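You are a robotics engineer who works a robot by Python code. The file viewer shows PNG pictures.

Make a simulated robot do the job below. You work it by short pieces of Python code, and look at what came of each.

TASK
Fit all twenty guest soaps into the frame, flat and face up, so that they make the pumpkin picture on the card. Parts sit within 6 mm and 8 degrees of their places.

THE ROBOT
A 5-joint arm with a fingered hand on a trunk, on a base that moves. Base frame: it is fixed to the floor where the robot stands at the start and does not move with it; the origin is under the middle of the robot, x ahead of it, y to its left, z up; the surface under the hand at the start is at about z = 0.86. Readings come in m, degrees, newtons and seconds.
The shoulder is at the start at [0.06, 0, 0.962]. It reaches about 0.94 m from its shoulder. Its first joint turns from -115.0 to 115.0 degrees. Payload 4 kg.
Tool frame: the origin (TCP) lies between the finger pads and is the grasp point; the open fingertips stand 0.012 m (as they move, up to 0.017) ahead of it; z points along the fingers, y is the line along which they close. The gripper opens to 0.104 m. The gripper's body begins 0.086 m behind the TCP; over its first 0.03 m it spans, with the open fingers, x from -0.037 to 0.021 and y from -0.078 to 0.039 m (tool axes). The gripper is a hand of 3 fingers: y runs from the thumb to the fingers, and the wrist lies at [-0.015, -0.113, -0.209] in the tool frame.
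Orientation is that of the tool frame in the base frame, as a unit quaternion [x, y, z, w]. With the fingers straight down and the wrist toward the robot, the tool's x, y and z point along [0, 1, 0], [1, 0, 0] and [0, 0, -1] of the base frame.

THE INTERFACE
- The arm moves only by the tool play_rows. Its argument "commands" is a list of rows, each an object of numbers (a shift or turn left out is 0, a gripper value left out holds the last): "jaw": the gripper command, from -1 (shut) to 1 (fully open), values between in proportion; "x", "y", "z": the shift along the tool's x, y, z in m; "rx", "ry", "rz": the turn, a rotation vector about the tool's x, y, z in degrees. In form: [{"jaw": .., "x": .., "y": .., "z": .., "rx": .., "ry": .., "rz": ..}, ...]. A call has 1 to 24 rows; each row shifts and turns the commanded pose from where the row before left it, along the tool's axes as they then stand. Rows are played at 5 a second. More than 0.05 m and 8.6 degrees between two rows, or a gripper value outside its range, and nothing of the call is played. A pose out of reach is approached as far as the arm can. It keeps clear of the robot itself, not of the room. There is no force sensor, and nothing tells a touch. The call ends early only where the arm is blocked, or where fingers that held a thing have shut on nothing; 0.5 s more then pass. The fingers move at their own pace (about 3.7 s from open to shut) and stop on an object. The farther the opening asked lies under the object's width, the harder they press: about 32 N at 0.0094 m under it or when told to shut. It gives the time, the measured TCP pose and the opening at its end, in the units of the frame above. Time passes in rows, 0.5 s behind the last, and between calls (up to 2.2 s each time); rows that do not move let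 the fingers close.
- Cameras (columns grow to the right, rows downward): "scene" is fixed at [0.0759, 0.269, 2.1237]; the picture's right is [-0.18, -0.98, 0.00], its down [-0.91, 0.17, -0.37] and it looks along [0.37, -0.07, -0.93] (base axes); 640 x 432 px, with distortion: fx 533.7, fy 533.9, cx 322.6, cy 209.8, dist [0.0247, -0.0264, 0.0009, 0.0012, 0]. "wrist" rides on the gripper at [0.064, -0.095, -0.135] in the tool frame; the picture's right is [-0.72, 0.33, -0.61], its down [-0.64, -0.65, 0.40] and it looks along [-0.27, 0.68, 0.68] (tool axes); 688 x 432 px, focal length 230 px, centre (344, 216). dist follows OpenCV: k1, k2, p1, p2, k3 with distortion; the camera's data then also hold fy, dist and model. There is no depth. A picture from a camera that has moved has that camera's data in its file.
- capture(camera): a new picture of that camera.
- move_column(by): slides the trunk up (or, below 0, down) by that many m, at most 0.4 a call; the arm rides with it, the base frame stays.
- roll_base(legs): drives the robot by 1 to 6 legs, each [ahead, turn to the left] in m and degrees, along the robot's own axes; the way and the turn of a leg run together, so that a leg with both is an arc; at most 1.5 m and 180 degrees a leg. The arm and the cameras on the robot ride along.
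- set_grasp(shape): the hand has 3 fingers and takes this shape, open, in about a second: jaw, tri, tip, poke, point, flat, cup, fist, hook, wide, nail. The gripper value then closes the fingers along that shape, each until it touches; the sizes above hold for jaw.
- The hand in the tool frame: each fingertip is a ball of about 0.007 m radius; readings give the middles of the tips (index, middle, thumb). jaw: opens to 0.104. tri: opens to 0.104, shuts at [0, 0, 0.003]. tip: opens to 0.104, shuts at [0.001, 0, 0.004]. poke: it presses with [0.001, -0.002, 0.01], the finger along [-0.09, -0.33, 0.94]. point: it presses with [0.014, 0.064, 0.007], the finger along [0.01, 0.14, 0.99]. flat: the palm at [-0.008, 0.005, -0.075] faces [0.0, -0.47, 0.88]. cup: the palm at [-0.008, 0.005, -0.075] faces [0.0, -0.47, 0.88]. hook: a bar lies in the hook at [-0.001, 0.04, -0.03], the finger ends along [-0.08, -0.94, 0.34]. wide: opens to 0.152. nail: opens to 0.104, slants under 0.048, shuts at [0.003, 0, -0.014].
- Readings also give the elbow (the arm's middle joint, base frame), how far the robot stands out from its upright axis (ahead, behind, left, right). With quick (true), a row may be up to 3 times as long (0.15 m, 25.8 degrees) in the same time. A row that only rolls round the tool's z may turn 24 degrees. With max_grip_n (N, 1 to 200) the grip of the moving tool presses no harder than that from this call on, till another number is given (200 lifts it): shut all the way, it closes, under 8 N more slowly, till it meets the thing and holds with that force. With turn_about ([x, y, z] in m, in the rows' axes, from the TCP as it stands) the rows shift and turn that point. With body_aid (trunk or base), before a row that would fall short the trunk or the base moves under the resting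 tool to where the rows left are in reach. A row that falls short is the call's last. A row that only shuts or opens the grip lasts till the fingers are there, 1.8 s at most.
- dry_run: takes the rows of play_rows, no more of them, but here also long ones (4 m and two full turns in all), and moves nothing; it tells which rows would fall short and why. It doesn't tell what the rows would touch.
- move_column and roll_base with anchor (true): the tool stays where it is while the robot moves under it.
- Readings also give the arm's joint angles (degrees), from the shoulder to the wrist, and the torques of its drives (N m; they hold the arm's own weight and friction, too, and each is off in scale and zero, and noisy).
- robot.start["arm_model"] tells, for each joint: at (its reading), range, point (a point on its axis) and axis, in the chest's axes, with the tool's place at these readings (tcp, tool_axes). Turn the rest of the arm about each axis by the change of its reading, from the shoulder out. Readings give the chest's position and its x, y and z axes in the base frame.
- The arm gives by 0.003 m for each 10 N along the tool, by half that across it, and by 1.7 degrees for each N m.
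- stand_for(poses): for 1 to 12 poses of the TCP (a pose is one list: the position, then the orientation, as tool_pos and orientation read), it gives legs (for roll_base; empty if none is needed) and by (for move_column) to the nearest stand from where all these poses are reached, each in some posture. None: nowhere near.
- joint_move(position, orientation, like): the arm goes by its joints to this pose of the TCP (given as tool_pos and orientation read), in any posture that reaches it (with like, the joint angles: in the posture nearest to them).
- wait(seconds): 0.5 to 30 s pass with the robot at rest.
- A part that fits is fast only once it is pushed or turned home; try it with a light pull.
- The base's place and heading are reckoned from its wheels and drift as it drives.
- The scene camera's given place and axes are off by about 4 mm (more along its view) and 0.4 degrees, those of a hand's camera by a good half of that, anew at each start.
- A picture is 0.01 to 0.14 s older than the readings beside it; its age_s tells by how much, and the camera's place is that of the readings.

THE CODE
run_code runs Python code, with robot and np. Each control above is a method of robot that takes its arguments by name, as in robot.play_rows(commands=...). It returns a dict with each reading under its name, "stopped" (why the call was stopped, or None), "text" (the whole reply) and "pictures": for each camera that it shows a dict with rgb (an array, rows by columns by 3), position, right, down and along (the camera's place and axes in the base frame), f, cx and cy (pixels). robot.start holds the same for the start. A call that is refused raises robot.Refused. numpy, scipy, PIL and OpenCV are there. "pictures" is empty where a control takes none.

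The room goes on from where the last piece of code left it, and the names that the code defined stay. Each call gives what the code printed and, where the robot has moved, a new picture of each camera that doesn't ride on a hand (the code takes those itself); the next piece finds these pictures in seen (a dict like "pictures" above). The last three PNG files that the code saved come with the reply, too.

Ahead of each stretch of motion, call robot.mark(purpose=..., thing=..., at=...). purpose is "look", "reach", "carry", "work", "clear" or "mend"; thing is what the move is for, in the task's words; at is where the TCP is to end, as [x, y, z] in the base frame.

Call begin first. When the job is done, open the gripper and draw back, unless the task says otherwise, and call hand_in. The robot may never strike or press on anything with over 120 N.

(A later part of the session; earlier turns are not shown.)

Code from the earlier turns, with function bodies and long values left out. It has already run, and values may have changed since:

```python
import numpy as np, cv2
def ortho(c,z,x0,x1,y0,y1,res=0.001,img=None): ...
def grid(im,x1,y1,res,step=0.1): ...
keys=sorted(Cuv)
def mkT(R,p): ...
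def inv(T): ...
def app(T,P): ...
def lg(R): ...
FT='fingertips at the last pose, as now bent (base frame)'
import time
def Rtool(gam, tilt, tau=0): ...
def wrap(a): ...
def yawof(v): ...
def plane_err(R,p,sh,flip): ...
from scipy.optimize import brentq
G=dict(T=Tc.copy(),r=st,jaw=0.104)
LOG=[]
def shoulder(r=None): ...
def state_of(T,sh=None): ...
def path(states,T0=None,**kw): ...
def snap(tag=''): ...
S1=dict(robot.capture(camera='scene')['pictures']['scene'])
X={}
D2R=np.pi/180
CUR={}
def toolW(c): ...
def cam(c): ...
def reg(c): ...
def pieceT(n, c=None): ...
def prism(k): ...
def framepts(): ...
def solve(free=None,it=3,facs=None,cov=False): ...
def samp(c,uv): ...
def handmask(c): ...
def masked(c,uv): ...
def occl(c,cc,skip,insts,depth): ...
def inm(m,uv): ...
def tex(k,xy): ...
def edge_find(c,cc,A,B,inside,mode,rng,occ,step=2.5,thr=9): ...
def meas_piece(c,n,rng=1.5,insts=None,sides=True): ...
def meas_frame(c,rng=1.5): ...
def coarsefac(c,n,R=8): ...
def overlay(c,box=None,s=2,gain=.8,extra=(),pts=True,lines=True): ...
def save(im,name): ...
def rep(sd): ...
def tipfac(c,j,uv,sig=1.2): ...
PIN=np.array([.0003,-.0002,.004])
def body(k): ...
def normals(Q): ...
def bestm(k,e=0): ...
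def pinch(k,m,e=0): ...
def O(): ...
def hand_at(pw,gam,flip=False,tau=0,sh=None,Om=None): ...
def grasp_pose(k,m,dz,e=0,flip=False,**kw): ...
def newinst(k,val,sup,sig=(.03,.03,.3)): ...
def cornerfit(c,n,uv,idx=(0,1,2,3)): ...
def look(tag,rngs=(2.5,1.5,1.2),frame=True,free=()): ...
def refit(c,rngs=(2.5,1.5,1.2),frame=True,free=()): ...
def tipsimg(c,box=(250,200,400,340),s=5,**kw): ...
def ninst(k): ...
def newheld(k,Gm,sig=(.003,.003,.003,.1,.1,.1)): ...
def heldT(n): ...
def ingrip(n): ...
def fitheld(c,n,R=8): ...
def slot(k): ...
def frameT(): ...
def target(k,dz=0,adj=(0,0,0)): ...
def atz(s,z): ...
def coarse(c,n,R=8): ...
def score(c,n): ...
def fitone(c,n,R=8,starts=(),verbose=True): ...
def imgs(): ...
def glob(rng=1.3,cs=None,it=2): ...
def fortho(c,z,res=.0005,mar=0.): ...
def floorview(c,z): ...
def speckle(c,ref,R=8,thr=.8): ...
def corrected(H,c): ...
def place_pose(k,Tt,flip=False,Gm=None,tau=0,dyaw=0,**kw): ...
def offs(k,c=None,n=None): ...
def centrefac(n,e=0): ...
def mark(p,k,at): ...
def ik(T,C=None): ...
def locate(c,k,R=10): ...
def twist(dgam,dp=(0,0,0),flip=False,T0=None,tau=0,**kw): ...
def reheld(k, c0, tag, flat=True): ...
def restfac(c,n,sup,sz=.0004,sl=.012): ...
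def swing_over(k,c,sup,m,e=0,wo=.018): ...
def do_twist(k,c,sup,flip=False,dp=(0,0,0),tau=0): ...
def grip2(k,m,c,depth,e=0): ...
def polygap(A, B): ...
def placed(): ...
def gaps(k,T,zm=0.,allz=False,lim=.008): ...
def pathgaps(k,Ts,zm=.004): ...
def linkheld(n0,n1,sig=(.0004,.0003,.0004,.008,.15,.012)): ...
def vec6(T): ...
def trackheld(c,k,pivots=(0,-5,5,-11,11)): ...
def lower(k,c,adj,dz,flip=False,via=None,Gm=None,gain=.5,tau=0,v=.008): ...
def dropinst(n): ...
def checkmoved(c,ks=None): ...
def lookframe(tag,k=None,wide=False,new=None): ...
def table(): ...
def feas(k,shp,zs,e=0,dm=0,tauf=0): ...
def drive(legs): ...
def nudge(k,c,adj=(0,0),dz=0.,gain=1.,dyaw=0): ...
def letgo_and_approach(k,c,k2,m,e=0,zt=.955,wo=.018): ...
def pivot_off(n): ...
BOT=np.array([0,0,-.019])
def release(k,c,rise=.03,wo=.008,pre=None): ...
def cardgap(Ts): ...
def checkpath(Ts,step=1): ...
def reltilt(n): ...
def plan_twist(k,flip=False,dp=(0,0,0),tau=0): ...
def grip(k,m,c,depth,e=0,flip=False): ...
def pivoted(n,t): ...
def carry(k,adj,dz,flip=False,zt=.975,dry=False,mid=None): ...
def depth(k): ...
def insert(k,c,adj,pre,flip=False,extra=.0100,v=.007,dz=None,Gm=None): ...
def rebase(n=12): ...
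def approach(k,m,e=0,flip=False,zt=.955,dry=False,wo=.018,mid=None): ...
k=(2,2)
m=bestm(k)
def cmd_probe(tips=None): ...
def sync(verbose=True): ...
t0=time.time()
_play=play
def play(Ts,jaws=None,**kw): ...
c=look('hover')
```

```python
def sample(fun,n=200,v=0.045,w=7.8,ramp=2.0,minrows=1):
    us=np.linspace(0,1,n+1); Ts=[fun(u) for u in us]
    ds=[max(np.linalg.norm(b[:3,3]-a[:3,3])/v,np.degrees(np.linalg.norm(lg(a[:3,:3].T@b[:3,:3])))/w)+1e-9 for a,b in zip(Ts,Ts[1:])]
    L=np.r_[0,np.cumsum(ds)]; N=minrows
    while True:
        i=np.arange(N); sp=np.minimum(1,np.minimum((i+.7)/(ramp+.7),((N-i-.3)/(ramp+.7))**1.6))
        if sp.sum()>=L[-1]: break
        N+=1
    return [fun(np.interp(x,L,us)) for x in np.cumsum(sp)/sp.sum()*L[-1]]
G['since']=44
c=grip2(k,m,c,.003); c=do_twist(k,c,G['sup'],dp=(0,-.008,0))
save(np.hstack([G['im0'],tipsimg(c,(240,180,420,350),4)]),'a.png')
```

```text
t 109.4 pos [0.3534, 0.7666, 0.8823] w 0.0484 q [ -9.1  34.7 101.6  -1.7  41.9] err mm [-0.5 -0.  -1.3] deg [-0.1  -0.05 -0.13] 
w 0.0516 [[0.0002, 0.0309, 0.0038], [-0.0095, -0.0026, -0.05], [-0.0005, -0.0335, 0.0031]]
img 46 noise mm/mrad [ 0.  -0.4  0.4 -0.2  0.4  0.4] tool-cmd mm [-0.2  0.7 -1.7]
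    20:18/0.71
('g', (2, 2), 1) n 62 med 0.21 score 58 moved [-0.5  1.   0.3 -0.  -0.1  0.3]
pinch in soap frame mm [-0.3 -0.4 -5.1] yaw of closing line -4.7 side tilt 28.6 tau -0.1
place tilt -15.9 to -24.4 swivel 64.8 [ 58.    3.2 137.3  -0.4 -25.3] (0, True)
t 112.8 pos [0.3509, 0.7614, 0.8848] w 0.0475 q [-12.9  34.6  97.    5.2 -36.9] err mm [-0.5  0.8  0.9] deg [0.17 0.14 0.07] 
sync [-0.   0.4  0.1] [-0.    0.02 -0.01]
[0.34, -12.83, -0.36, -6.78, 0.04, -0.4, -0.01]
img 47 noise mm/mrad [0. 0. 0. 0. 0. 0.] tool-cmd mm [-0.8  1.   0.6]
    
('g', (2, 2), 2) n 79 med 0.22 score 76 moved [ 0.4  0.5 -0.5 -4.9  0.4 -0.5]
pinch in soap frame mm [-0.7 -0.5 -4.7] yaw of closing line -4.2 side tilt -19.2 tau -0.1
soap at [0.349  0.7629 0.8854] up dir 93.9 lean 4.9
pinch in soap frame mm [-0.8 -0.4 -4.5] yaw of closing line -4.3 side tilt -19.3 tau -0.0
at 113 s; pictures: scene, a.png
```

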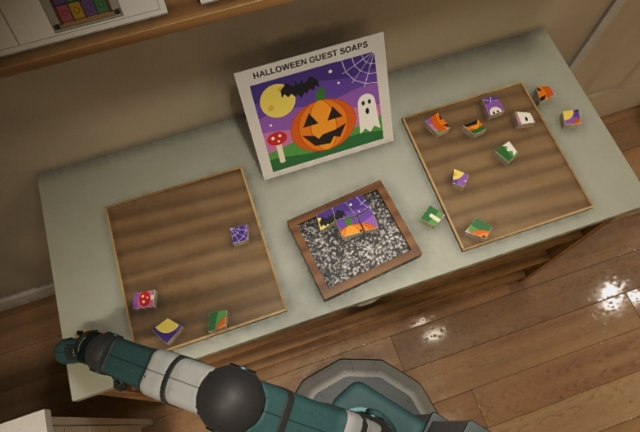

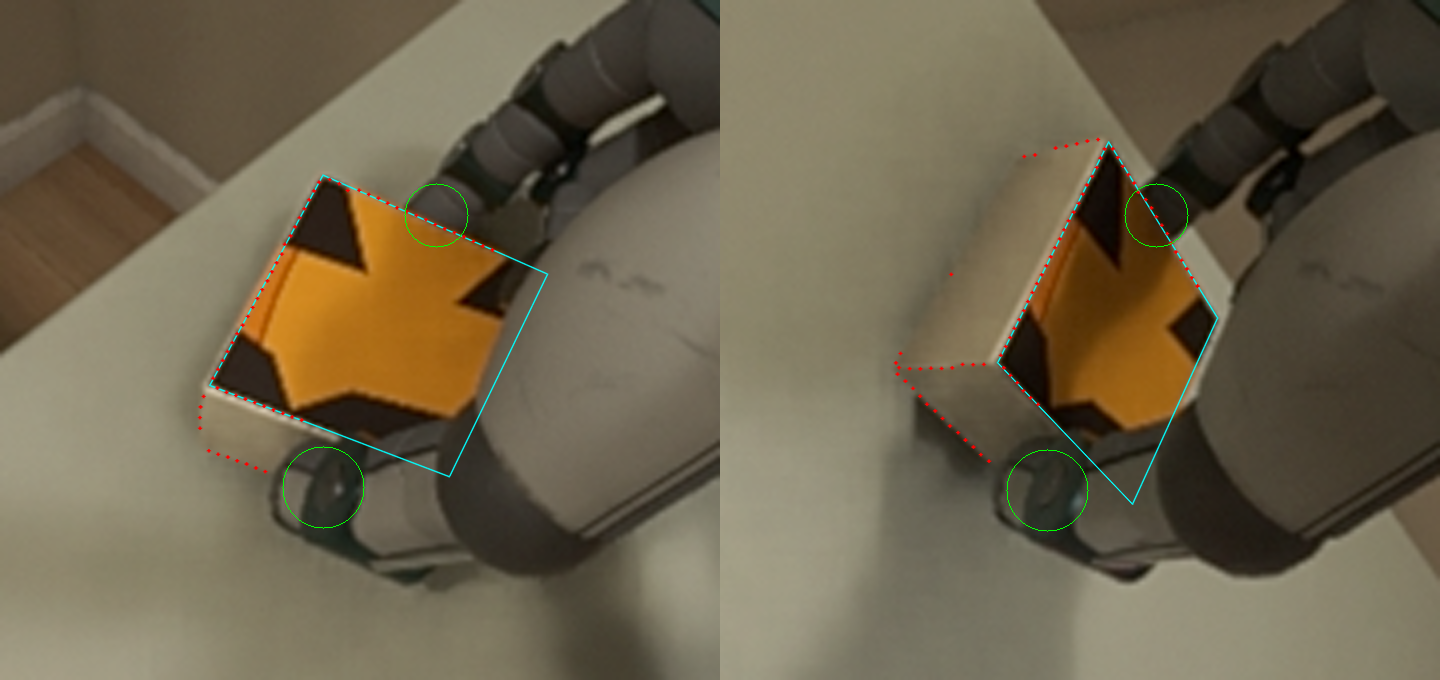

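```python
def gam_for_tilt(T0,t1,dp=(0,0,0)):
    p=app(T0,PIN)+dp; b=yawof(p[:2]-shoulder()[:2]); sh=shoulder()[:2]
    def f(x): R=Rtool(x,t1); return plane_err(R,p-R@PIN,sh,False)
    return wrap(brentq(f,b-70,b+70)-yawof(T0[:3,1]))
def handtilt(T): up=T[2,:3]; return np.degrees(np.arctan2(up[0],-up[2]))
def carry(k,adj,dz,flip=False,zt=.975,dry=False,mid=None,sgn=0):
    H,t,lean=place_pose(k,target(k,dz,adj),flip); H,t,lean=place_pose(k,target(k,dz,adj),flip,Gm=pivoted(CUR[k],t))
    t_fin=place_pose(k,target(k,.012),flip)[1]; more=t_fin+sgn*7.3-reltilt(CUR[k]); pre=[]
    if sgn and more*sgn>2: pre=twist(gam_for_tilt(G['T'],handtilt(G['T'])+more),(0,0,-.0003),w=7,ramp=.5); pre.append(pre[-1]); print('more swivel %.1f'%more)
    T0=pre[-1] if pre else G['T']; s0=state_of(T0); s1=state_of(H); print('tilt %.1f lean %.1f'%(t,lean))
    if flip:
        a=np.r_[s0[:2]+.22*(s1-s0)[:2],zt,s0[3:]]; b=np.r_[s0[:2]+.9*(s1-s0)[:2],zt,s0[3:]+.8*(s1-s0)[3:]]
        cp=[atz(s0+np.r_[.03*(s1-s0)[:2],0,0,0],s0[2]+.05),a,b,atz(s1,s1[2]+.02),s1]
    else: cp=[atz(s0,s0[2]+.04),atz(s0+.08*(s1-s0),zt)]+([] if mid is None else [np.r_[mid,zt,(s0+s1)[3:]/2]])+[atz(s1,zt),atz(s1,zt-.02),s1]
    kw={}; w=8.4
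    Ts=path(cp,T0=T0,v=.048,w=w,ramp=2.5)
    while flip and len(Ts)>24: w+=.5; Ts=path(cp,T0=T0,v=.048,w=w,ramp=2.5); kw=dict(quick=True); assert w<15
    pg=pathgaps(k,Ts); print(len(pre),len(Ts),w,pg,'card %.3f'%cardgap(Ts)); assert checkpath(Ts) and all(g>2.5 for g in pg.values())
    if dry: return Ts
    mark('carry',k,H[:3,3]-[0,0,dz-.012])
    if len(pre+Ts)>24 and pre: play(pre); pre=[]
    r=play(pre+Ts,**kw)
    c=lookframe('over',k,wide=True); print(r['joint torques']); return c
c=carry(k,(-.004,.001,0),.032,sgn=-1)
save(tipsimg(c,(200,150,440,370),3),'a.png')
```

```text
more swivel -5.2
tilt -17.3 lean 0.1
4 19 8.4 {} card 0.223
t 117.9 pos [0.4498, 0.1137, 0.9364] w 0.0475 q [ 59.2  -0.2 136.5   3.5 -27.3] err mm [-1.5  0.2 -0.2] deg [ 0.1   0.   -0.03] 
held n 97 score 90 slip [ 0.5 -0.1  0.2 -0.2 -0.8  0.5]
pinch in soap frame mm [-0.8 -0.8 -4.2] yaw of closing line -3.9 side tilt -18.5 tau 0.3
moved (0, 1) [ 0.8  0.  -0.5] score 22->30
speckle [47, 24] img 48 noise mm/mrad [-0.2  1.3  1.   1.2  1.5  0.2] tool-cmd mm [ 0.3  1.1 -1.4]
    01:40/0.51 02:40/0.65 03:13/0.44 10:38/0.37 11:29/0.24 12:27/0.58 14:12/0.75 22:97/0.23 23:12/0.45 24:25/0.36 30:55/0.37 32:32/0.35 34:28/0.49 F:182/0.21
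off (2, 2): up -3.3 left 2.3 z 30.7 mm yaw -0.5 lean(up,left) -0.3 -1.4 {(1, 2): 4.3, (1, 3): 5.6}
[-0.07, -5.91, -0.41, -6.15, 0.05, -0.48, -0.04]
at 118 s; pictures: scene, a.png
```

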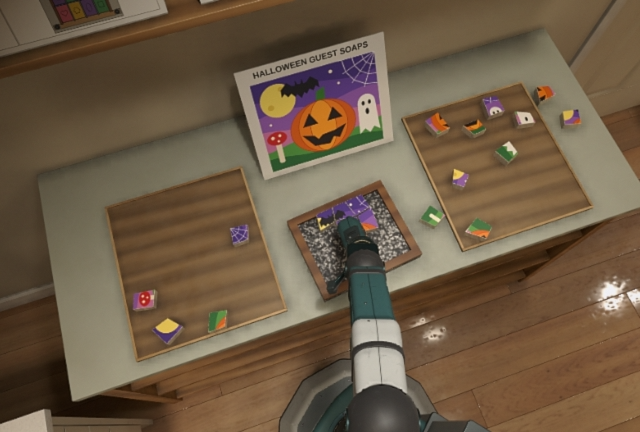

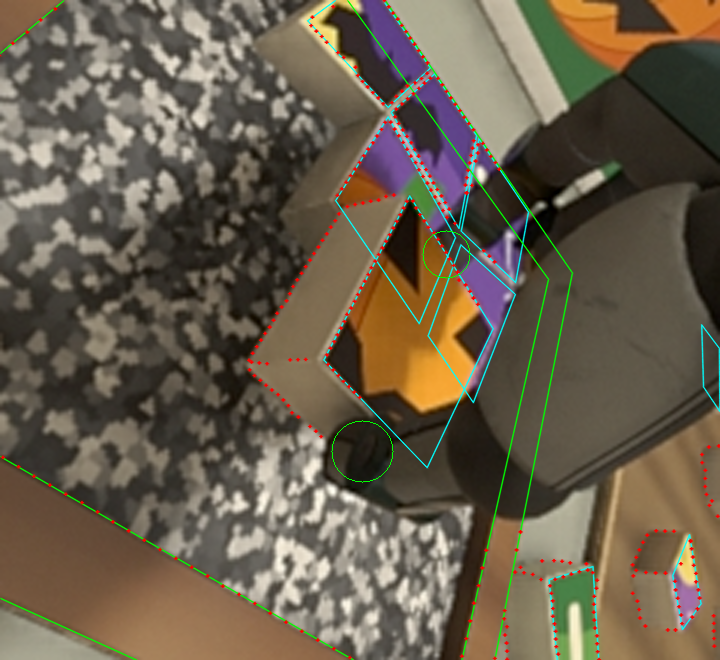

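```python
def err2(k,c,adj):
    D=inv(target(k))@pieceT(CUR[k],c); b=app(D,BOT)-BOT; return np.array(adj)-b[:2]
def finish(k,c,adj,tol=.0009,rise=.02):
    e=err2(k,c,adj); assert np.abs(e).max()<.004
    return release(k,c,rise=rise,pre=None if np.abs(e).max()<tol else (*e,0))
adj=(.0025,0); c=insert(k,c,adj,(-.003,.0005),extra=.0105); im0=tipsimg(c,(220,160,420,350),3)
c=finish(k,c,adj)
save(np.hstack([im0,tipsimg(c,(220,160,420,350),3)]),'a.png')
k=(0,0)
for e,dm in ((1,0),): print(feas(k,shoulder()[:2],1.031,e=1))
print(feas(k,shoulder()[:2],1.031)); print(bestm(k,0),bestm(k,1),X[CUR[k]]*[1,1,57.3])
```

```text
t 119.3 pos [0.4577, 0.1143, 0.9197] w 0.0474 q [ 59.    2.8 136.4   0.6 -27.9] err mm [-0.3  0.8  0.1] deg [ 0.24 -0.02 -0.27] 
sync [-0.   0.2 -0.6] [-0.  0. -0.]
[0.32, -6.67, -0.37, -6.35, 0.07, -0.43, -0.01]
held n 97 score 89 slip [ 0.1 -0.1 -0.   0.1  0.3  0.2]
pinch in soap frame mm [-0.6 -0.9 -4.2] yaw of closing line -3.7 side tilt -18.8 tau 0.4
moved (0, 1) [-0.9  0.6 -1.2] score 23->31
('p', (0, 3), 13) not seen
speckle [45, 25] img 49 noise mm/mrad [-0.3  0.2 -0.3  0.5 -0.4  0.6] tool-cmd mm [-0.2 -0.1  0.5]
    01:38/0.49 02:33/0.66 10:41/0.25 11:27/0.34 12:29/0.20 14:14/1.00 22:97/0.23 23:11/0.26 24:23/0.36 30:56/0.50 32:29/0.38 34:28/0.47 F:192/0.20
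off (2, 2): up 2.1 left 0.4 z 14.6 mm yaw -0.1 lean(up,left) -0.2 -1.4 {(1, 2): -1.4, (1, 3): 3.9}
t 121.0 pos [0.4583, 0.1153, 0.9386] w 0.0568 q [ 59.    0.4 135.2   4.2 -27.8] err mm [ 0.4  1.6 -0.4] deg [ 0.25 -0.04 -0.27] 
('p', (2, 2), 5) n 63 med 0.23 score 55 moved [-1.1 -1.6  1.7]
moved (0, 1) [ 1.3 -0.4  2.5] score 17->25
moved (1, 2) [1.  0.2 1.6] score 36->52
speckle [41, 25] img 50 noise mm/mrad [-0.2  0.7  0.1  0.3  0.1  0.7] tool-cmd mm [ 0.8  0.7 -0.3]
    01:41/1.02 02:41/0.75 03:16/0.70 10:38/0.35 11:28/0.38 12:57/0.33 13:25/0.90 14:18/0.81 22:63/0.19 23:13/0.44 24:25/0.19 30:59/0.37 32:27/0.45 34:30/0.44 F:188/0.33
                  |   1.6  -0.9   2.2 |   1.2  -0.7  -0.4 |   1.0   0.2  -0.8 |                  
                  |                   |   1.3   0.3  -0.9 |  -1.0  -1.5  -0.1 |                  
                  |                   |   0.6  -1.0   1.6 |                   |                  
                  |                   |                   |                   |                  
(0, 0) psi  -17   pick tilt   11 r 0.379 | place tilt  nan r nan q6    0 q7    0 False
(0, 0) psi   85   pick tilt  nan r nan | place tilt  -15 r 0.388 q6    7 q7  -23 True
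5.948770937393345 -95.9718594449196 [  0.33871236   0.58125615 129.72401565]
at 121 s; pictures: scene, a.png
```

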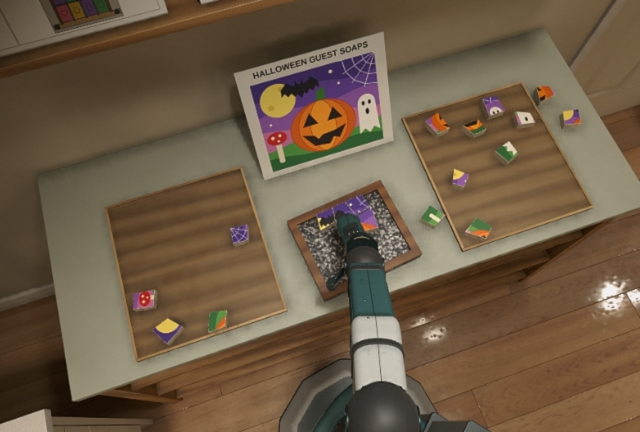

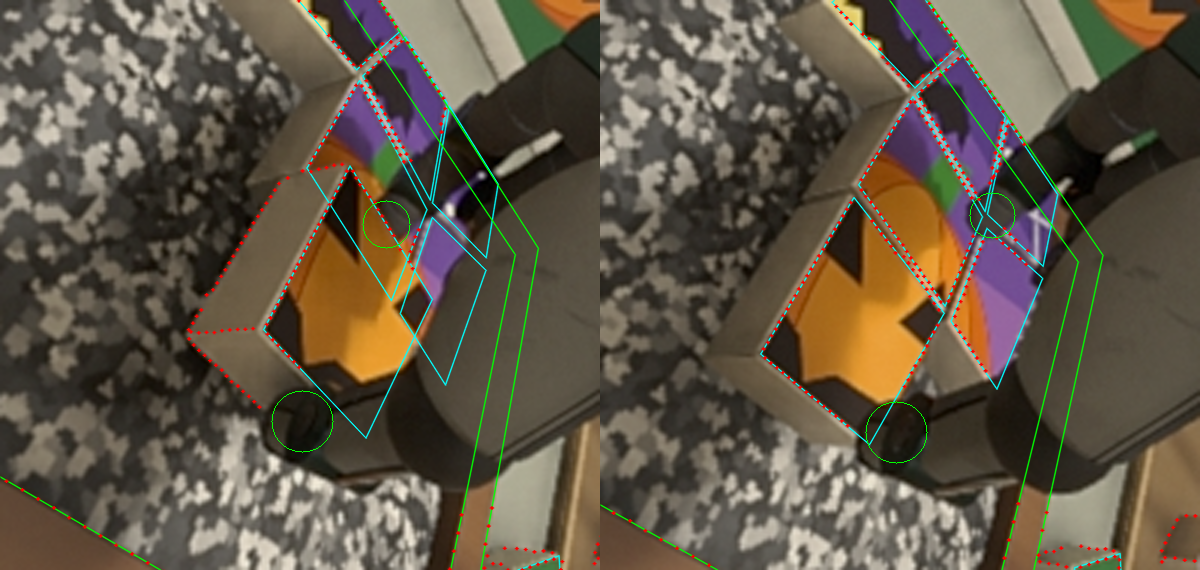

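```python
def approach(k,m,e=0,flip=False,zt=.955,dry=False,wo=.018,mid=None):
    H,t,w=grasp_pose(k,m,.024,e,flip); s0=state_of(G['T']); s1=state_of(H)
    if abs(s0[4])>90:
        zt=max(zt,.965); cp=[np.r_[s0[:2]+.06*(s1-s0)[:2],zt,s0[3:]+.12*(s1-s0)[3:]],np.r_[s0[:2]+.8*(s1-s0)[:2] if mid is None else mid,zt,s0[3:]+.92*(s1-s0)[3:]],s1]
    else: cp=[atz(s0+.05*(s1-s0),max(zt,s0[2]))]+([] if mid is None else [np.r_[mid,zt,(s0+s1)[3:]/2]])+[atz(s0+.95*(s1-s0),zt),s1]
    ww=8.4; kw={}; Ts=path(cp,v=.048,w=ww,ramp=2.5)
    while len(Ts)>24: ww+=.5; Ts=path(cp,v=.048,w=ww,ramp=2.5); kw=dict(quick=True); assert ww<15
    print('tilt %.1f w %.4f rows %d card %.3f'%(t,w,len(Ts),cardgap(Ts)),ik(H)[0].round(1))
    assert checkpath(Ts)
    if dry: return Ts
    mark('reach',k,H[:3,3]-[0,0,.028]); play(Ts,w+wo,**kw)
    c=reg(snap('hover')); c['cur']=dict(CUR); locate(c,k); return c
def pre_twist(k,c,t1,dp):
    d=gam_for_tilt(G['T'],t1,dp); print('swivel %.1f'%d); mark('work',k,G['T'][:3,3]+dp); Ts=twist(d,dp,w=7.5); assert checkpath(Ts); r=play(Ts)
    c=reheld(k,c,'tw'); restfac(c,CUR[k],G['sup']); solve([CUR[k],('n',c['i'])]); ingrip(CUR[k]); return c
k=(0,0); m=-90.; c=approach(k,m,1)
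c=grip2(k,m,c,.005,1); c=pre_twist(k,c,43,(.015,-.005,0))
save(np.hstack([G['im0'],tipsimg(c,(240,180,420,350),4)]),'a.png')
```

```text
tilt 6.5 w 0.0441 rows 14 card 0.221 [ -0.1  11.3 125.1   6.1  10.7]
t 124.2 pos [0.3418, 0.5811, 0.9192] w 0.0643 q [ -0.1  11.2 125.1   6.3  10.6] err mm [ 0.4  0.5 -0. ] deg [ 0.   -0.04 -0.12] 
('p', (0, 0), 0) n 68 med 0.18 score 65 moved [-0.1 -0.4  0.3]
img 51 noise mm/mrad [-0.3 -0.7 -1.1  1.6  0.5 -0.7] tool-cmd mm [-0.3  0.   1.8]
    00:68/0.23 04:60/0.32 20:56/0.39 31:81/0.37
t 126.4 pos [0.342, 0.5804, 0.8904] w 0.04 q [ -0.1  14.8 126.3   1.4  10.6] err mm [ 0.7 -0.2  0.1] deg [-0.01 -0.01  0.03] 
w 0.0441 [[-0.0002, 0.0274, 0.0048], [-0.0087, -0.0036, -0.051], [0.0006, -0.0287, 0.0033]]
img 52 noise mm/mrad [ 0.1 -1.  -0.6  1.9  2.2 -2. ] tool-cmd mm [-0.3 -0.2  1.3]
    04:26/0.37 20:43/0.35 31:84/0.18
('g', (0, 0), 1) n 83 med 0.23 score 79 moved [ 0.2  0.8  0.5 -0.2 -0.5  0.7]
pinch in soap frame mm [-0.1 -0.8 -4.2] yaw of closing line -90.6 side tilt 6.2 tau 0.3
swivel -37.3
t 128.7 pos [0.3561, 0.573, 0.8898] w 0.0394 q [  3.6  16.9 140.2 -31.3  56.9] err mm [ 0.2 -0.3  0.8] deg [ 0.04 -0.21 -0.2 ] 
img 53 noise mm/mrad [-1.1 -0.1 -0.8  2.8  0.2 -0.9] tool-cmd mm [-0.6 -1.8  0.8]
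    04:57/0.51 20:91/0.34 31:102/0.37
('g', (0, 0), 2) n 53 med 0.18 score 51 moved [ 0.2  0.6  1.8  0.5 -1.1  2.1]
pinch in soap frame mm [-0.4 -1.4 -6. ] yaw of closing line -92.6 side tilt 41.8 tau -0.2
soap at [0.352  0.5749 0.8933] up dir 95.3 lean 1.1
pinch in soap frame mm [-0.8 -0.9 -5.4] yaw of closing line -92.4 side tilt 42.6 tau 0.1
at 129 s; pictures: scene, a.png
```

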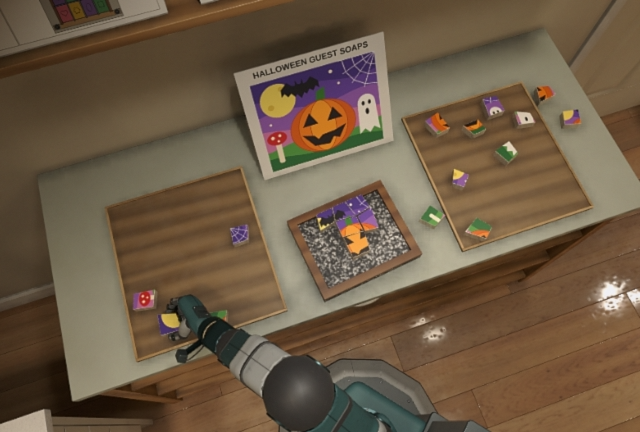

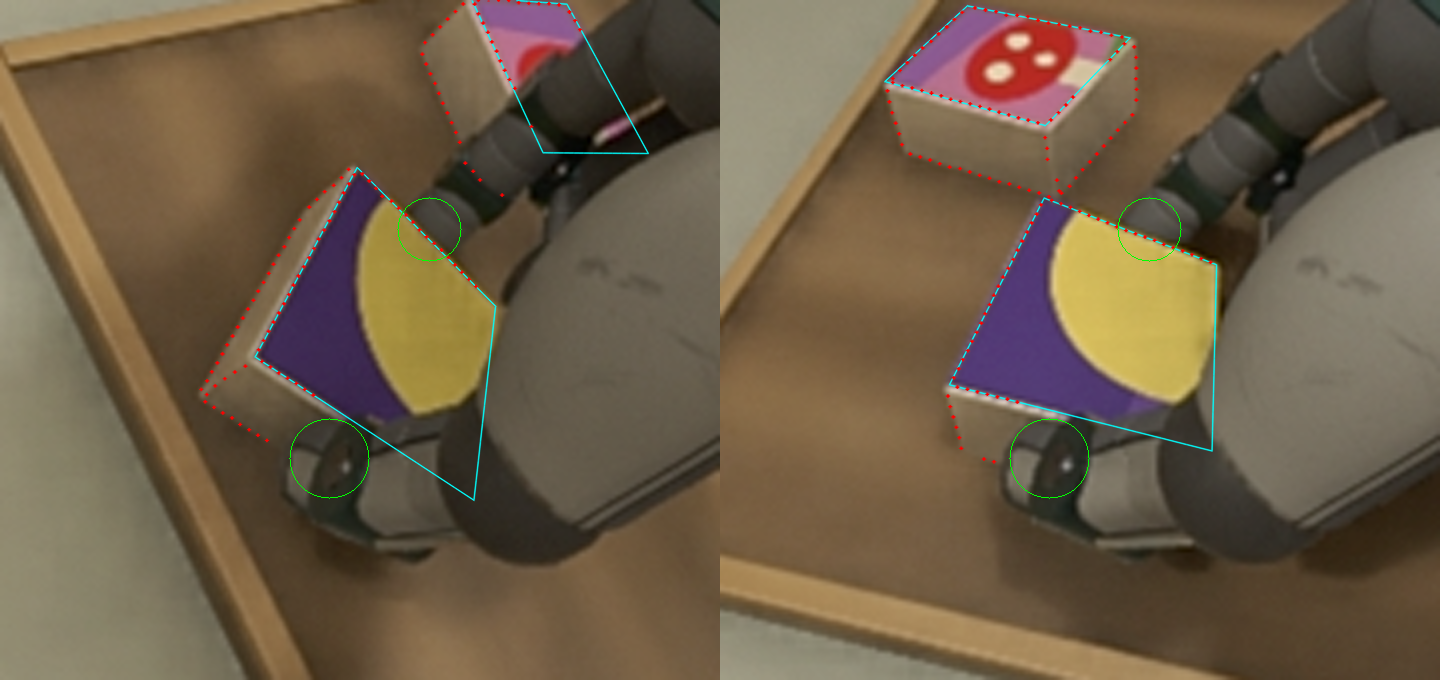

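```python
T=pieceT(CUR[k],c); ok=None
for m in (3,1,0,-1,-2,-3,-4):
    try:
        H,t=hand_at(T[:3,3]+[0,0,-.003],yawof(T[:3,0])+m); q=ik(H); print(m,round(t,1),q)
        if ok is None and t>-46 and q[0][2]<145: ok=m
    except ValueError: print(m,'no')
m=ok
c=swing_over(k,c,'ztray',m)
save(tipsimg(c,(200,160,440,360),3),'a.png')
```

```text
3 -50.7 (array([ -4.15935699,  16.03838441, 140.36819658, -35.98947547, -63.74333383]), 0, True)
1 -46.6 (array([ -3.94533953,  15.04444829, 138.73494421, -30.50168309, -60.3597228 ]), 0, True)
0 -44.8 (array([ -3.84028365,  14.6972762 , 137.95559347, -28.11106335, -58.75546274]), 0, True)
-1 -43.0 (array([ -3.73621442,  14.42516908, 137.20304257, -25.91454994, -57.19832321]), 0, True)
-2 -41.4 (array([ -3.63296071,  14.2144577 , 136.47780783, -23.88837856, -55.68201642]), 0, True)
-3 -39.9 (array([ -3.53038744,  14.0542339 , 135.77995128, -22.01294836, -54.20143496]), 0, True)
-4 -38.4 (array([ -3.42838695,  13.93569814, 135.10923402, -20.27189566, -52.75236679]), 0, True)
tilt -44.9 w 0.0447 [ -3.8  10.7 137.6 -23.9 -58.8]
20
t 133.8 pos [0.3516, 0.5746, 0.9156] w 0.0638 q [ -3.7  10.7 137.9 -24.3 -59. ] err mm [ 0.1  0.4 -0.8] deg [-0.02 -0.19  0.04] 
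('p', (0, 0), 3) n 101 med 0.22 score 93 moved [-0.1  0.5  0.4]
img 54 noise mm/mrad [-0.5 -0.3 -0.1  0.5  0.5 -1.5] tool-cmd mm [-0.2 -0.1 -0.9]
    00:98/0.20 20:49/0.68 31:57/0.18
at 134 s; pictures: scene, a.png
```

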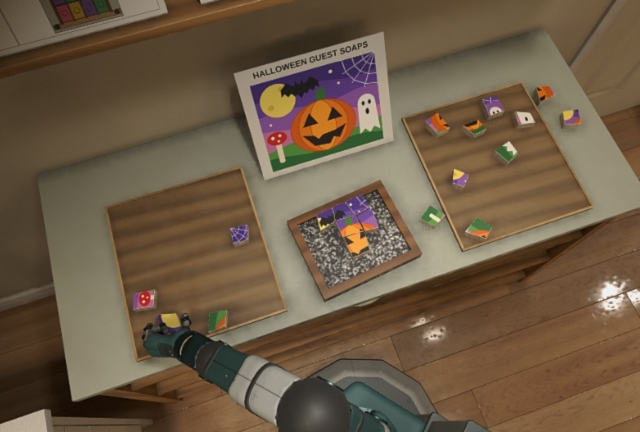

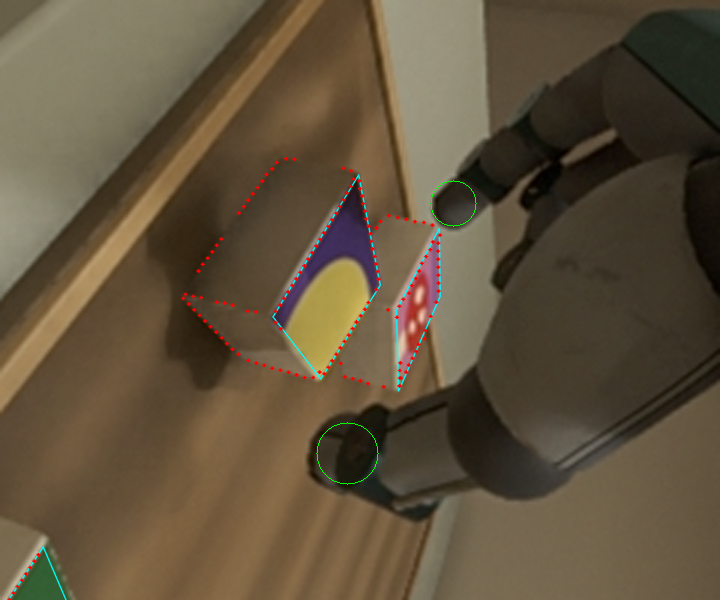

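```python
def pick_and_carry(k,m,c,adj,flip=False,dp=(0,0,0),dep=.0035,mid=None,dz=.032):
    c=grip2(k,m,c,dep); t0=reltilt(CUR[k]); c=do_twist(k,c,G['sup'],flip=flip,dp=dp); d=reltilt(CUR[k])-t0
    G['im1']=tipsimg(c,(240,170,420,370),3); G['c']=c
    assert .0015<depth(k)<.008 and score(c,CUR[k])>25
    c=carry(k,(*adj,0),dz,flip=flip,sgn=np.sign(d) if abs(d)>3 else 0,mid=mid)
    save(np.hstack([G['im1'],tipsimg(c,(200,170,440,370),3)]),'a.png'); return c
c=pick_and_carry(k,m,c,(0,.003))
```

```text
t 136.0 pos [0.3524, 0.5758, 0.889] w 0.0418 q [ -3.8  15.4 137.8 -28.7 -58.6] err mm [ 0.3 -0.  -1.9] deg [-0.09 -0.12 -0.02] 
w 0.0447 [[0.0004, 0.026, 0.004], [-0.0092, -0.004, -0.051], [-0.0002, -0.0319, 0.0036]]
img 55 noise mm/mrad [-1.2  0.1  3.  -1.8 -2.4  0.1] tool-cmd mm [ 2.7  0.4 -3.1]
    20:12/0.75 31:105/0.42
('g', (0, 0), 4) n 83 med 0.22 score 76 moved [-1.5 -2.5 -1.  -0.1 -0.1 -1. ]
pinch in soap frame mm [ 1.  -0.3 -5.6] yaw of closing line 1.1 side tilt -44.7 tau -0.1
place tilt -11.5 to -3.0 swivel -43.2 [ 47.1  12.2 124.7   4.6 -18.7] (0, True)
t 138.9 pos [0.3536, 0.5759, 0.891] w 0.0407 q [  0.3  15.5 124.3   3.2  -5.1] err mm [-1.4 -0.1 -0.9] deg [ 0.14 -0.07 -0.06] 
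[0.24, -9.1, -0.26, -5.74, 0.05, -0.4, 0.02]
img 56 noise mm/mrad [ 0.2  0.3 -1.1  0.4  0.7 -0.7] tool-cmd mm [-1.1 -0.4  0.3]
    04:34/0.27 20:40/0.20 31:76/0.13
('g', (0, 0), 5) n 86 med 0.15 score 84 moved [-0.  -0.  -0.   4.3 -0.1 -0.2]
pinch in soap frame mm [ 1.  -0.7 -5.6] yaw of closing line 1.3 side tilt -7.3 tau 0.1
soap at [0.3508 0.5752 0.8937] up dir 50.7 lean 4.3
pinch in soap frame mm [ 0.9 -0.6 -5.4] yaw of closing line 1.3 side tilt -7.2 tau 0.1
more swivel 3.6
tilt -10.8 lean 0.1
3 14 8.4 {} card 0.145
t 142.7 pos [0.5195, 0.2213, 0.9364] w 0.0424 q [ 46.    9.1 124.    8.7 -17.4] err mm [-1.1  0.7  0.6] deg [0.19 0.16 0.04] 
held n 85 score 82 slip [1.1 0.1 0.2 0.1 3.7 0.1]
pinch in soap frame mm [ 0.8 -1.6 -5. ] yaw of closing line 1.3 side tilt -10.9 tau 0.1
moved (0, 2) [ 0.5 -2.   0.2] score 21->30
moved (2, 2) [-0.7 -0.2  0.5] score 25->32
speckle [33, 0] img 57 noise mm/mrad [-0.3 -0.4 -0.1  0.  -0.5  1.3] tool-cmd mm [-1.4  0.4  0.7]
    00:84/0.16 02:32/0.22 03:38/0.45 04:130/0.24 12:76/0.39 13:50/0.72 14:26/0.52 21:48/0.62 22:37/0.25 23:8/0.21 32:43/0.42 F:107/0.40
off (0, 0): up -1.2 left 4.9 z 32.5 mm yaw -0.2 lean(up,left) 0.1 -0.3 {(0, 1): 6.3, 'U': 2.6, 'L': -3.3}
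[0.57, -8.23, -0.25, -6.66, 0.04, -0.34, -0.04]
at 143 s; pictures: scene, a.png
```

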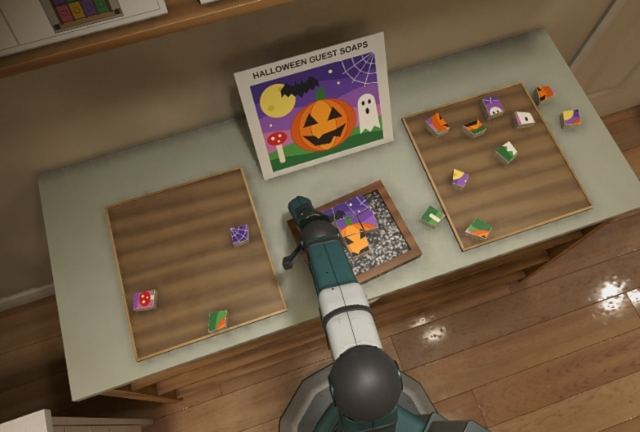

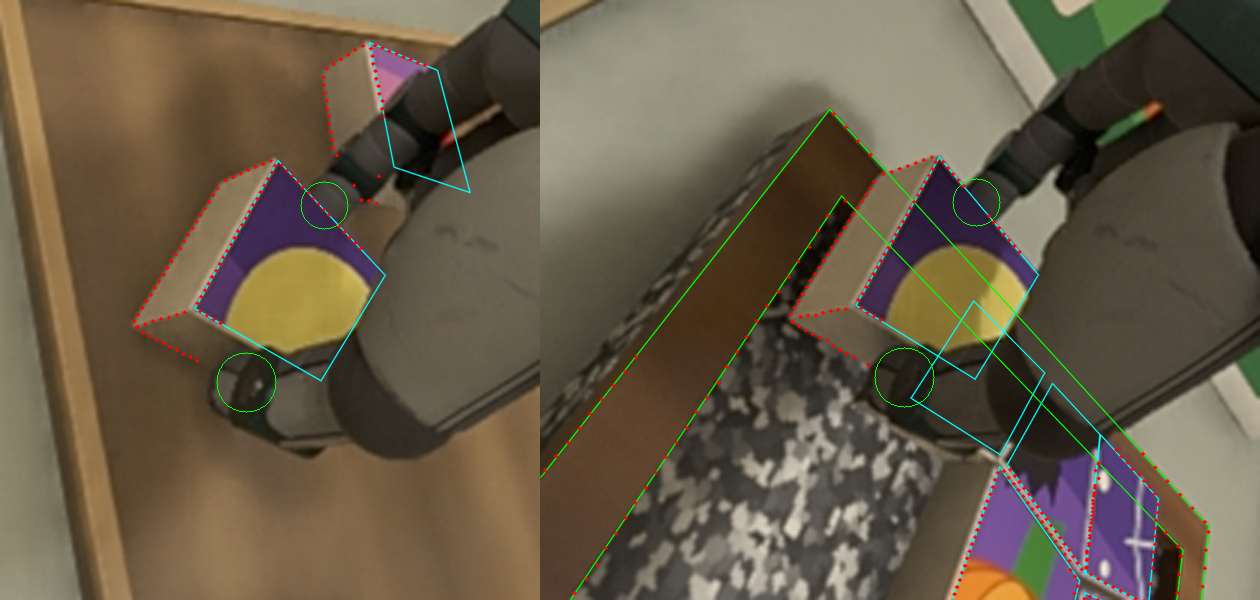

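```python
c=insert(k,c,(-.0005,-.0008),(0,.002),dz=.0145)
def rimgaps(k,c): return {a:g for a,g in gaps(k,pieceT(CUR[k],c),allz=True).items() if isinstance(a,str)}
def height(k,c): return (app(inv(target(k))@pieceT(CUR[k],c),BOT)-BOT)[2]
def seat(k,c,d2=(0,0)):
    dz=max(depth(k)+.0098-(X['h'][0]-X['hr'][0]),.0005)-height(k,c); s0=state_of(G['T']); d=(O()@frameT())[:3,:3]@np.r_[d2,0]
    r=play(path([s0+[0,0,dz,0,0],s0+np.r_[d[:2],dz,0,0]],v=.007,ramp=1.5)); print(r['joint torques']); return lookframe('seat',k)
if min(rimgaps(k,c).values())>.8: c=seat(k,c,(.001,0))
save(tipsimg(c,(200,170,440,370),3),'a.png')
```

```text
t 144.1 pos [0.5225, 0.2165, 0.9185] w 0.0424 q [ 46.5  11.4 124.6   5.6 -18.2] err mm [ 1.3  0.6 -0.2] deg [0.03 0.01 0.03] 
[0.16, -8.31, -0.25, -6.5, 0.07, -0.46, -0.05]
held n 82 score 80 slip [ 0.1 -0.  -0.   0.   0.3 -0.1]
pinch in soap frame mm [ 0.8 -1.7 -5.1] yaw of closing line 1.3 side tilt -11.2 tau -0.0
speckle [28, 0] img 58 noise mm/mrad [-0.  -1.  -0.5  1.2  0.1  0.5] tool-cmd mm [0.8 0.6 0.2]
    00:82/0.13 02:35/0.20 03:46/0.51 04:145/0.27 12:79/0.35 13:49/0.58 14:22/0.40 21:49/0.61 22:34/0.17 23:8/0.38 32:46/0.38 F:110/0.41
off (0, 0): up 0.3 left -0.4 z 14.6 mm yaw 0.0 lean(up,left) 0.1 -0.1 {(0, 1): 1.5, 'U': 1.1, 'L': 1.9}
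t 145.4 pos [0.5211, 0.2164, 0.9054] w 0.0424 q [ 46.5  12.9 125.4   3.4 -18.2] err mm [-1.1  0.3  0.3] deg [0.01 0.01 0.06] 
[-0.21, -9.09, -0.37, -6.01, 0.08, -0.46, -0.03]
held n 58 score 55 slip [-0.1 -0.  -0.2 -0.  -0.4  0.1]
pinch in soap frame mm [ 0.8 -1.7 -5.3] yaw of closing line 1.3 side tilt -10.8 tau 0.0
speckle [26, 0] img 59 noise mm/mrad [-0.1 -0.5  0.2  1.2  0.7  1.4] tool-cmd mm [-1.   0.   0.8]
    00:58/0.23 02:36/0.18 03:45/0.37 04:155/0.39 12:83/0.38 13:48/0.42 14:22/0.37 21:53/0.66 22:31/0.19 32:47/0.48 F:105/0.40
off (0, 0): up -0.5 left -0.4 z 1.8 mm yaw -0.1 lean(up,left) 0.0 0.3 {(0, 1): 1.2, 'U': 1.9, 'L': 2.0}
at 145 s; pictures: scene, a.png
```

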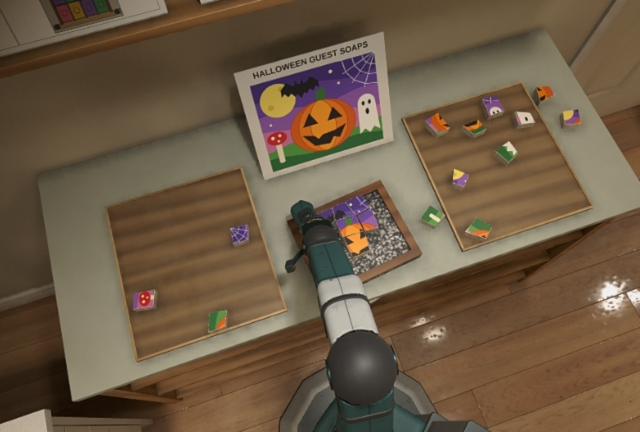

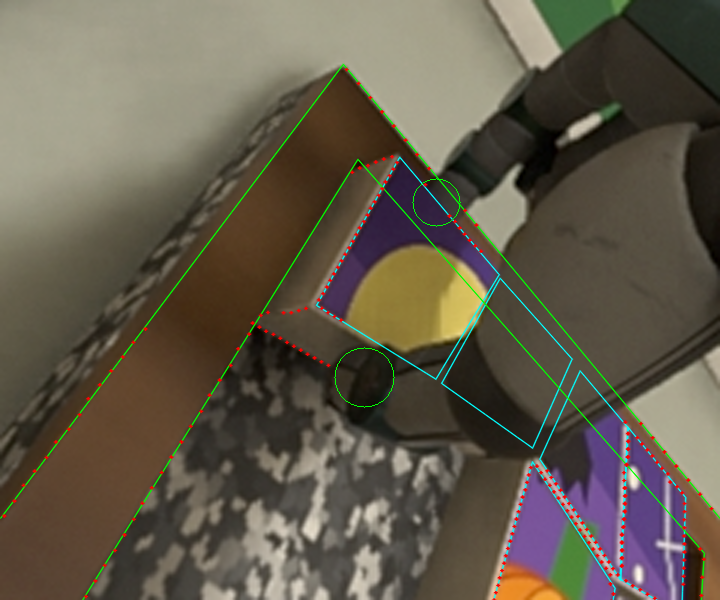

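```python
c=release(k,c,rise=.045)
rest=[k for k in keys if k not in placed()]
for shp in ((.092,-.098),):
    print(shp)
    for k_ in rest: print(feas(k_,shp,1.031),'dist %.3f'%np.linalg.norm(X[CUR[k_]][:2]-shp))
save(grid(ortho(cam(S1),.875,.38,.88,-.62,0,.0006),.88,0,.0006),'a.png')
```

```text
t 147.5 pos [0.5205, 0.2173, 0.9491] w 0.0503 q [ 46.5   7.9 123.   10.7 -18.1] err mm [-1.7  1.1 -0.9] deg [0.03 0.   0.05] 
('p', (0, 0), 9) n 52 med 0.23 score 48 moved [-0.4  0.2 -0.4]
speckle [32, 0] img 60 noise mm/mrad [-0.3 -0.4 -0.2  0.6 -0.4  1.4] tool-cmd mm [-0.9  0.5  0.3]
    00:52/0.19 01:11/0.40 02:24/0.18 03:34/0.66 04:130/0.24 12:70/0.39 13:50/0.65 14:22/0.35 21:48/0.66 22:42/0.18 23:9/0.48 32:40/0.38 F:112/0.30
 -0.8  -0.1  -0.4 |   1.4  -0.7   1.9 |   1.2  -2.8  -0.1 |   1.0   0.2  -0.8 |                  
                  |                   |   1.1   0.3  -1.1 |  -1.1  -1.5   0.0 |                  
                  |                   |  -0.2  -1.0   1.8 |                   |                  
                  |                   |                   |                   |                  
(0.092, -0.098)
(0, 4) psi   41   pick tilt  -39 r 0.499 | place tilt    3 r 0.398 q6   10 q7    5 True dist 0.661
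(1, 0) psi   71   pick tilt  nan r nan | place tilt   12 r 0.383 q6    7 q7   20 True dist 0.500
(1, 1) psi   30   pick tilt  -25 r 0.619 | place tilt    9 r 0.377 q6    8 q7   15 True dist 0.750
(1, 4) psi   27   pick tilt  -22 r 0.599 | place tilt    2 r 0.353 q6    9 q7    4 True dist 0.722
(2, 0) psi   17   pick tilt  -13 r 0.686 | place tilt   22 r 0.324 q6   -1 q7   34 True dist 0.797
(2, 1) psi   27   pick tilt  -22 r 0.538 | place tilt   15 r 0.324 q6    4 q7   24 True dist 0.662
(2, 3) psi   35   pick tilt  -31 r 0.657 | place tilt    3 r 0.315 q6    8 q7    5 True dist 0.800
(2, 4) psi   14 F pick tilt  -11 r 0.589 | place tilt    9 r 0.536 q6   95 q7 -165 True dist 0.698
(3, 0) psi   38 F pick tilt  -32 r 0.264 | place tilt   35 r 0.587 q6  108 q7 -131 True dist 0.408
(3, 1) psi   12 F pick tilt  -10 r 0.511 | place tilt   27 r 0.551 q6  101 q7 -140 True dist 0.617
(3, 2) psi   28   pick tilt  -22 r 0.524 | place tilt   11 r 0.275 q6    5 q7   18 True dist 0.649
(3, 3) psi  -21 F pick tilt   13 r 0.253 | place tilt    4 r 0.498 q6   91 q7 -173 False dist 0.363
(3, 4) psi  -40   pick tilt   33 r 0.422 | place tilt    6 r 0.271 q6    8 q7    9 True dist 0.587
at 148 s; pictures: scene, a.png
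```

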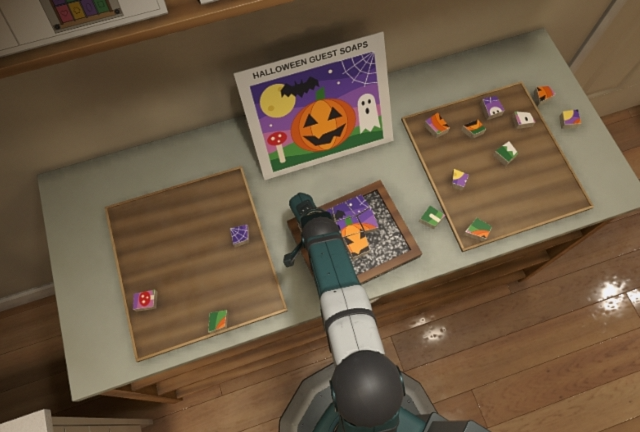

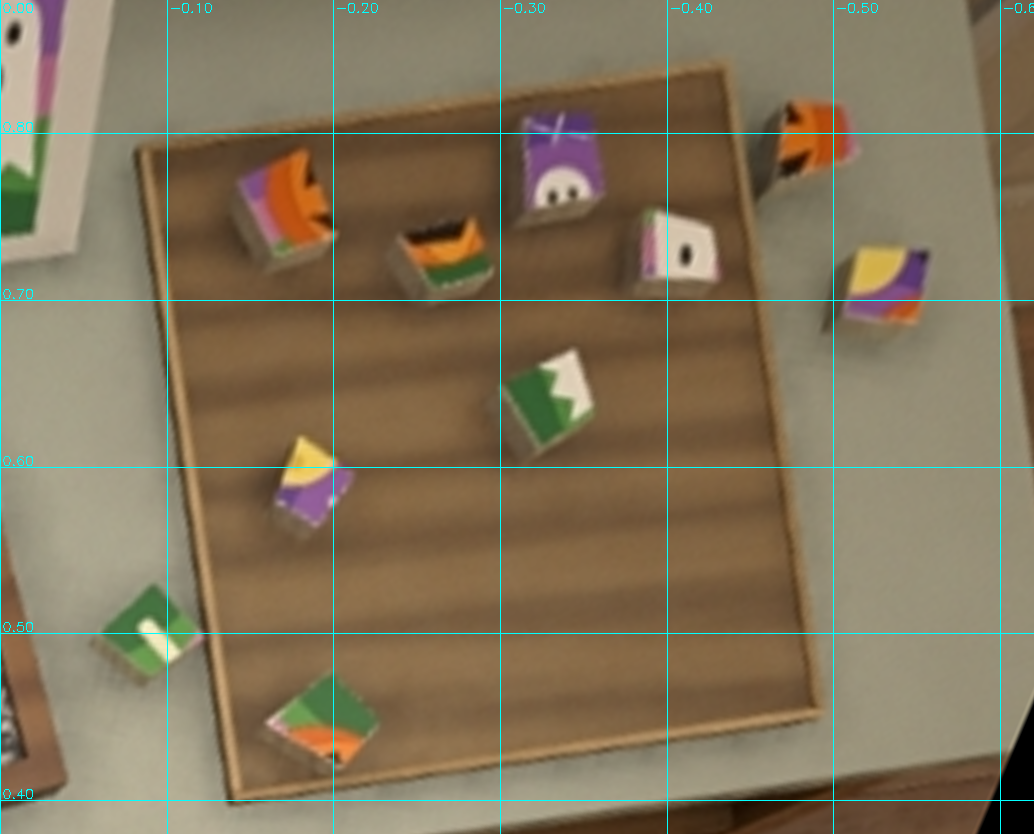

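```python
k=(1,1); mark('reach',k,pieceT(CUR[k])[:3,3])
r=drive([[-0.24,0],[0,-58],[0.20,0]]); G['since']=len(LOG)
c=reg(snap('driven')); c['cur']=dict(CUR); print(shoulder())
save(overlay(c,None,1.5),'a.png')
for k_ in rest: print(feas(k_,shoulder()[:2],1.031),'dist %.3f'%np.linalg.norm(X[CUR[k_]][:2]-shoulder()[:2]))
```

```text
t: 153.1
tool_pos: [0.3551, -0.475, 0.9501]
orientation: [0.91, 0.403, -0.088, 0.04]
gripper_width: 0.0503
shape: tip
fingertips: [[-0.0007, 0.0324, 0.0048], [-0.0085, -0.0043, -0.047], [0.0002, -0.0329, 0.0031]]
joint angles: [46.6, 7.9, 0.0, 123.0, 0.0, 10.8, -18.2]
joint torques: [-1.19, -8.12, -0.34, -6.38, 0.08, -0.42, 0.02]
elbow: [0.128, -0.1391, 1.3657]
trunk travel left (down, up): [-0.545, 0.445]
robot x, y, heading: [0.0223, -0.0581, -9.9]
stands out: [0.454, 0.286, 0.326, 0.391]
chest position: [0.0211, -0.0555, 1.0316]
chest axes: [[0.9849, -0.1731, 0.0012], [0.1731, 0.9849, 0.0], [-0.0012, 0.0002, 1.0]]
[ 0.35516667 -0.47483333  0.95008333]
[ 0.08017678 -0.06598451  1.03177249]
(0, 4) psi   44   pick tilt  -43 r 0.474 | place tilt    1 r 0.403 q6   11 q7    1 True dist 0.646
(1, 0) psi   74   pick tilt  nan r nan | place tilt   10 r 0.379 q6    8 q7   16 True dist 0.518
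(1, 1) psi   31   pick tilt  -26 r 0.644 | place tilt    6 r 0.374 q6    9 q7   10 True dist 0.778
(1, 4) psi   29   pick tilt  -24 r 0.616 | place tilt   -1 r 0.357 q6    9 q7   -1 True dist 0.744
(2, 0) psi   19   pick tilt  -15 r 0.661 | place tilt   18 r 0.323 q6    2 q7   29 True dist 0.774
(2, 1) psi   29   pick tilt  -24 r 0.549 | place tilt   12 r 0.323 q6    5 q7   19 True dist 0.678
(2, 3) psi   37   pick tilt  -33 r 0.679 | place tilt   -0 r 0.316 q6    8 q7   -0 True dist 0.826
(2, 4) psi   16 F pick tilt  -12 r 0.613 | place tilt    5 r 0.536 q6   95 q7 -172 False dist 0.723
(3, 0) psi   42 F pick tilt  -38 r 0.261 | place tilt   29 r 0.563 q6  103 q7 -137 True dist 0.420
(3, 1) psi   14 F pick tilt  -11 r 0.486 | place tilt   21 r 0.533 q6   97 q7 -147 True dist 0.593
(3, 2) psi   30   pick tilt  -25 r 0.540 | place tilt    7 r 0.276 q6    7 q7   12 True dist 0.669
(3, 3) psi  -17 F pick tilt   10 r 0.277 | place tilt   -0 r 0.495 q6   91 q7  180 False dist 0.383
(3, 4) psi  -38   pick tilt   31 r 0.452 | place tilt    2 r 0.277 q6    8 q7    3 True dist 0.611
at 153 s; pictures: scene, a.png
```

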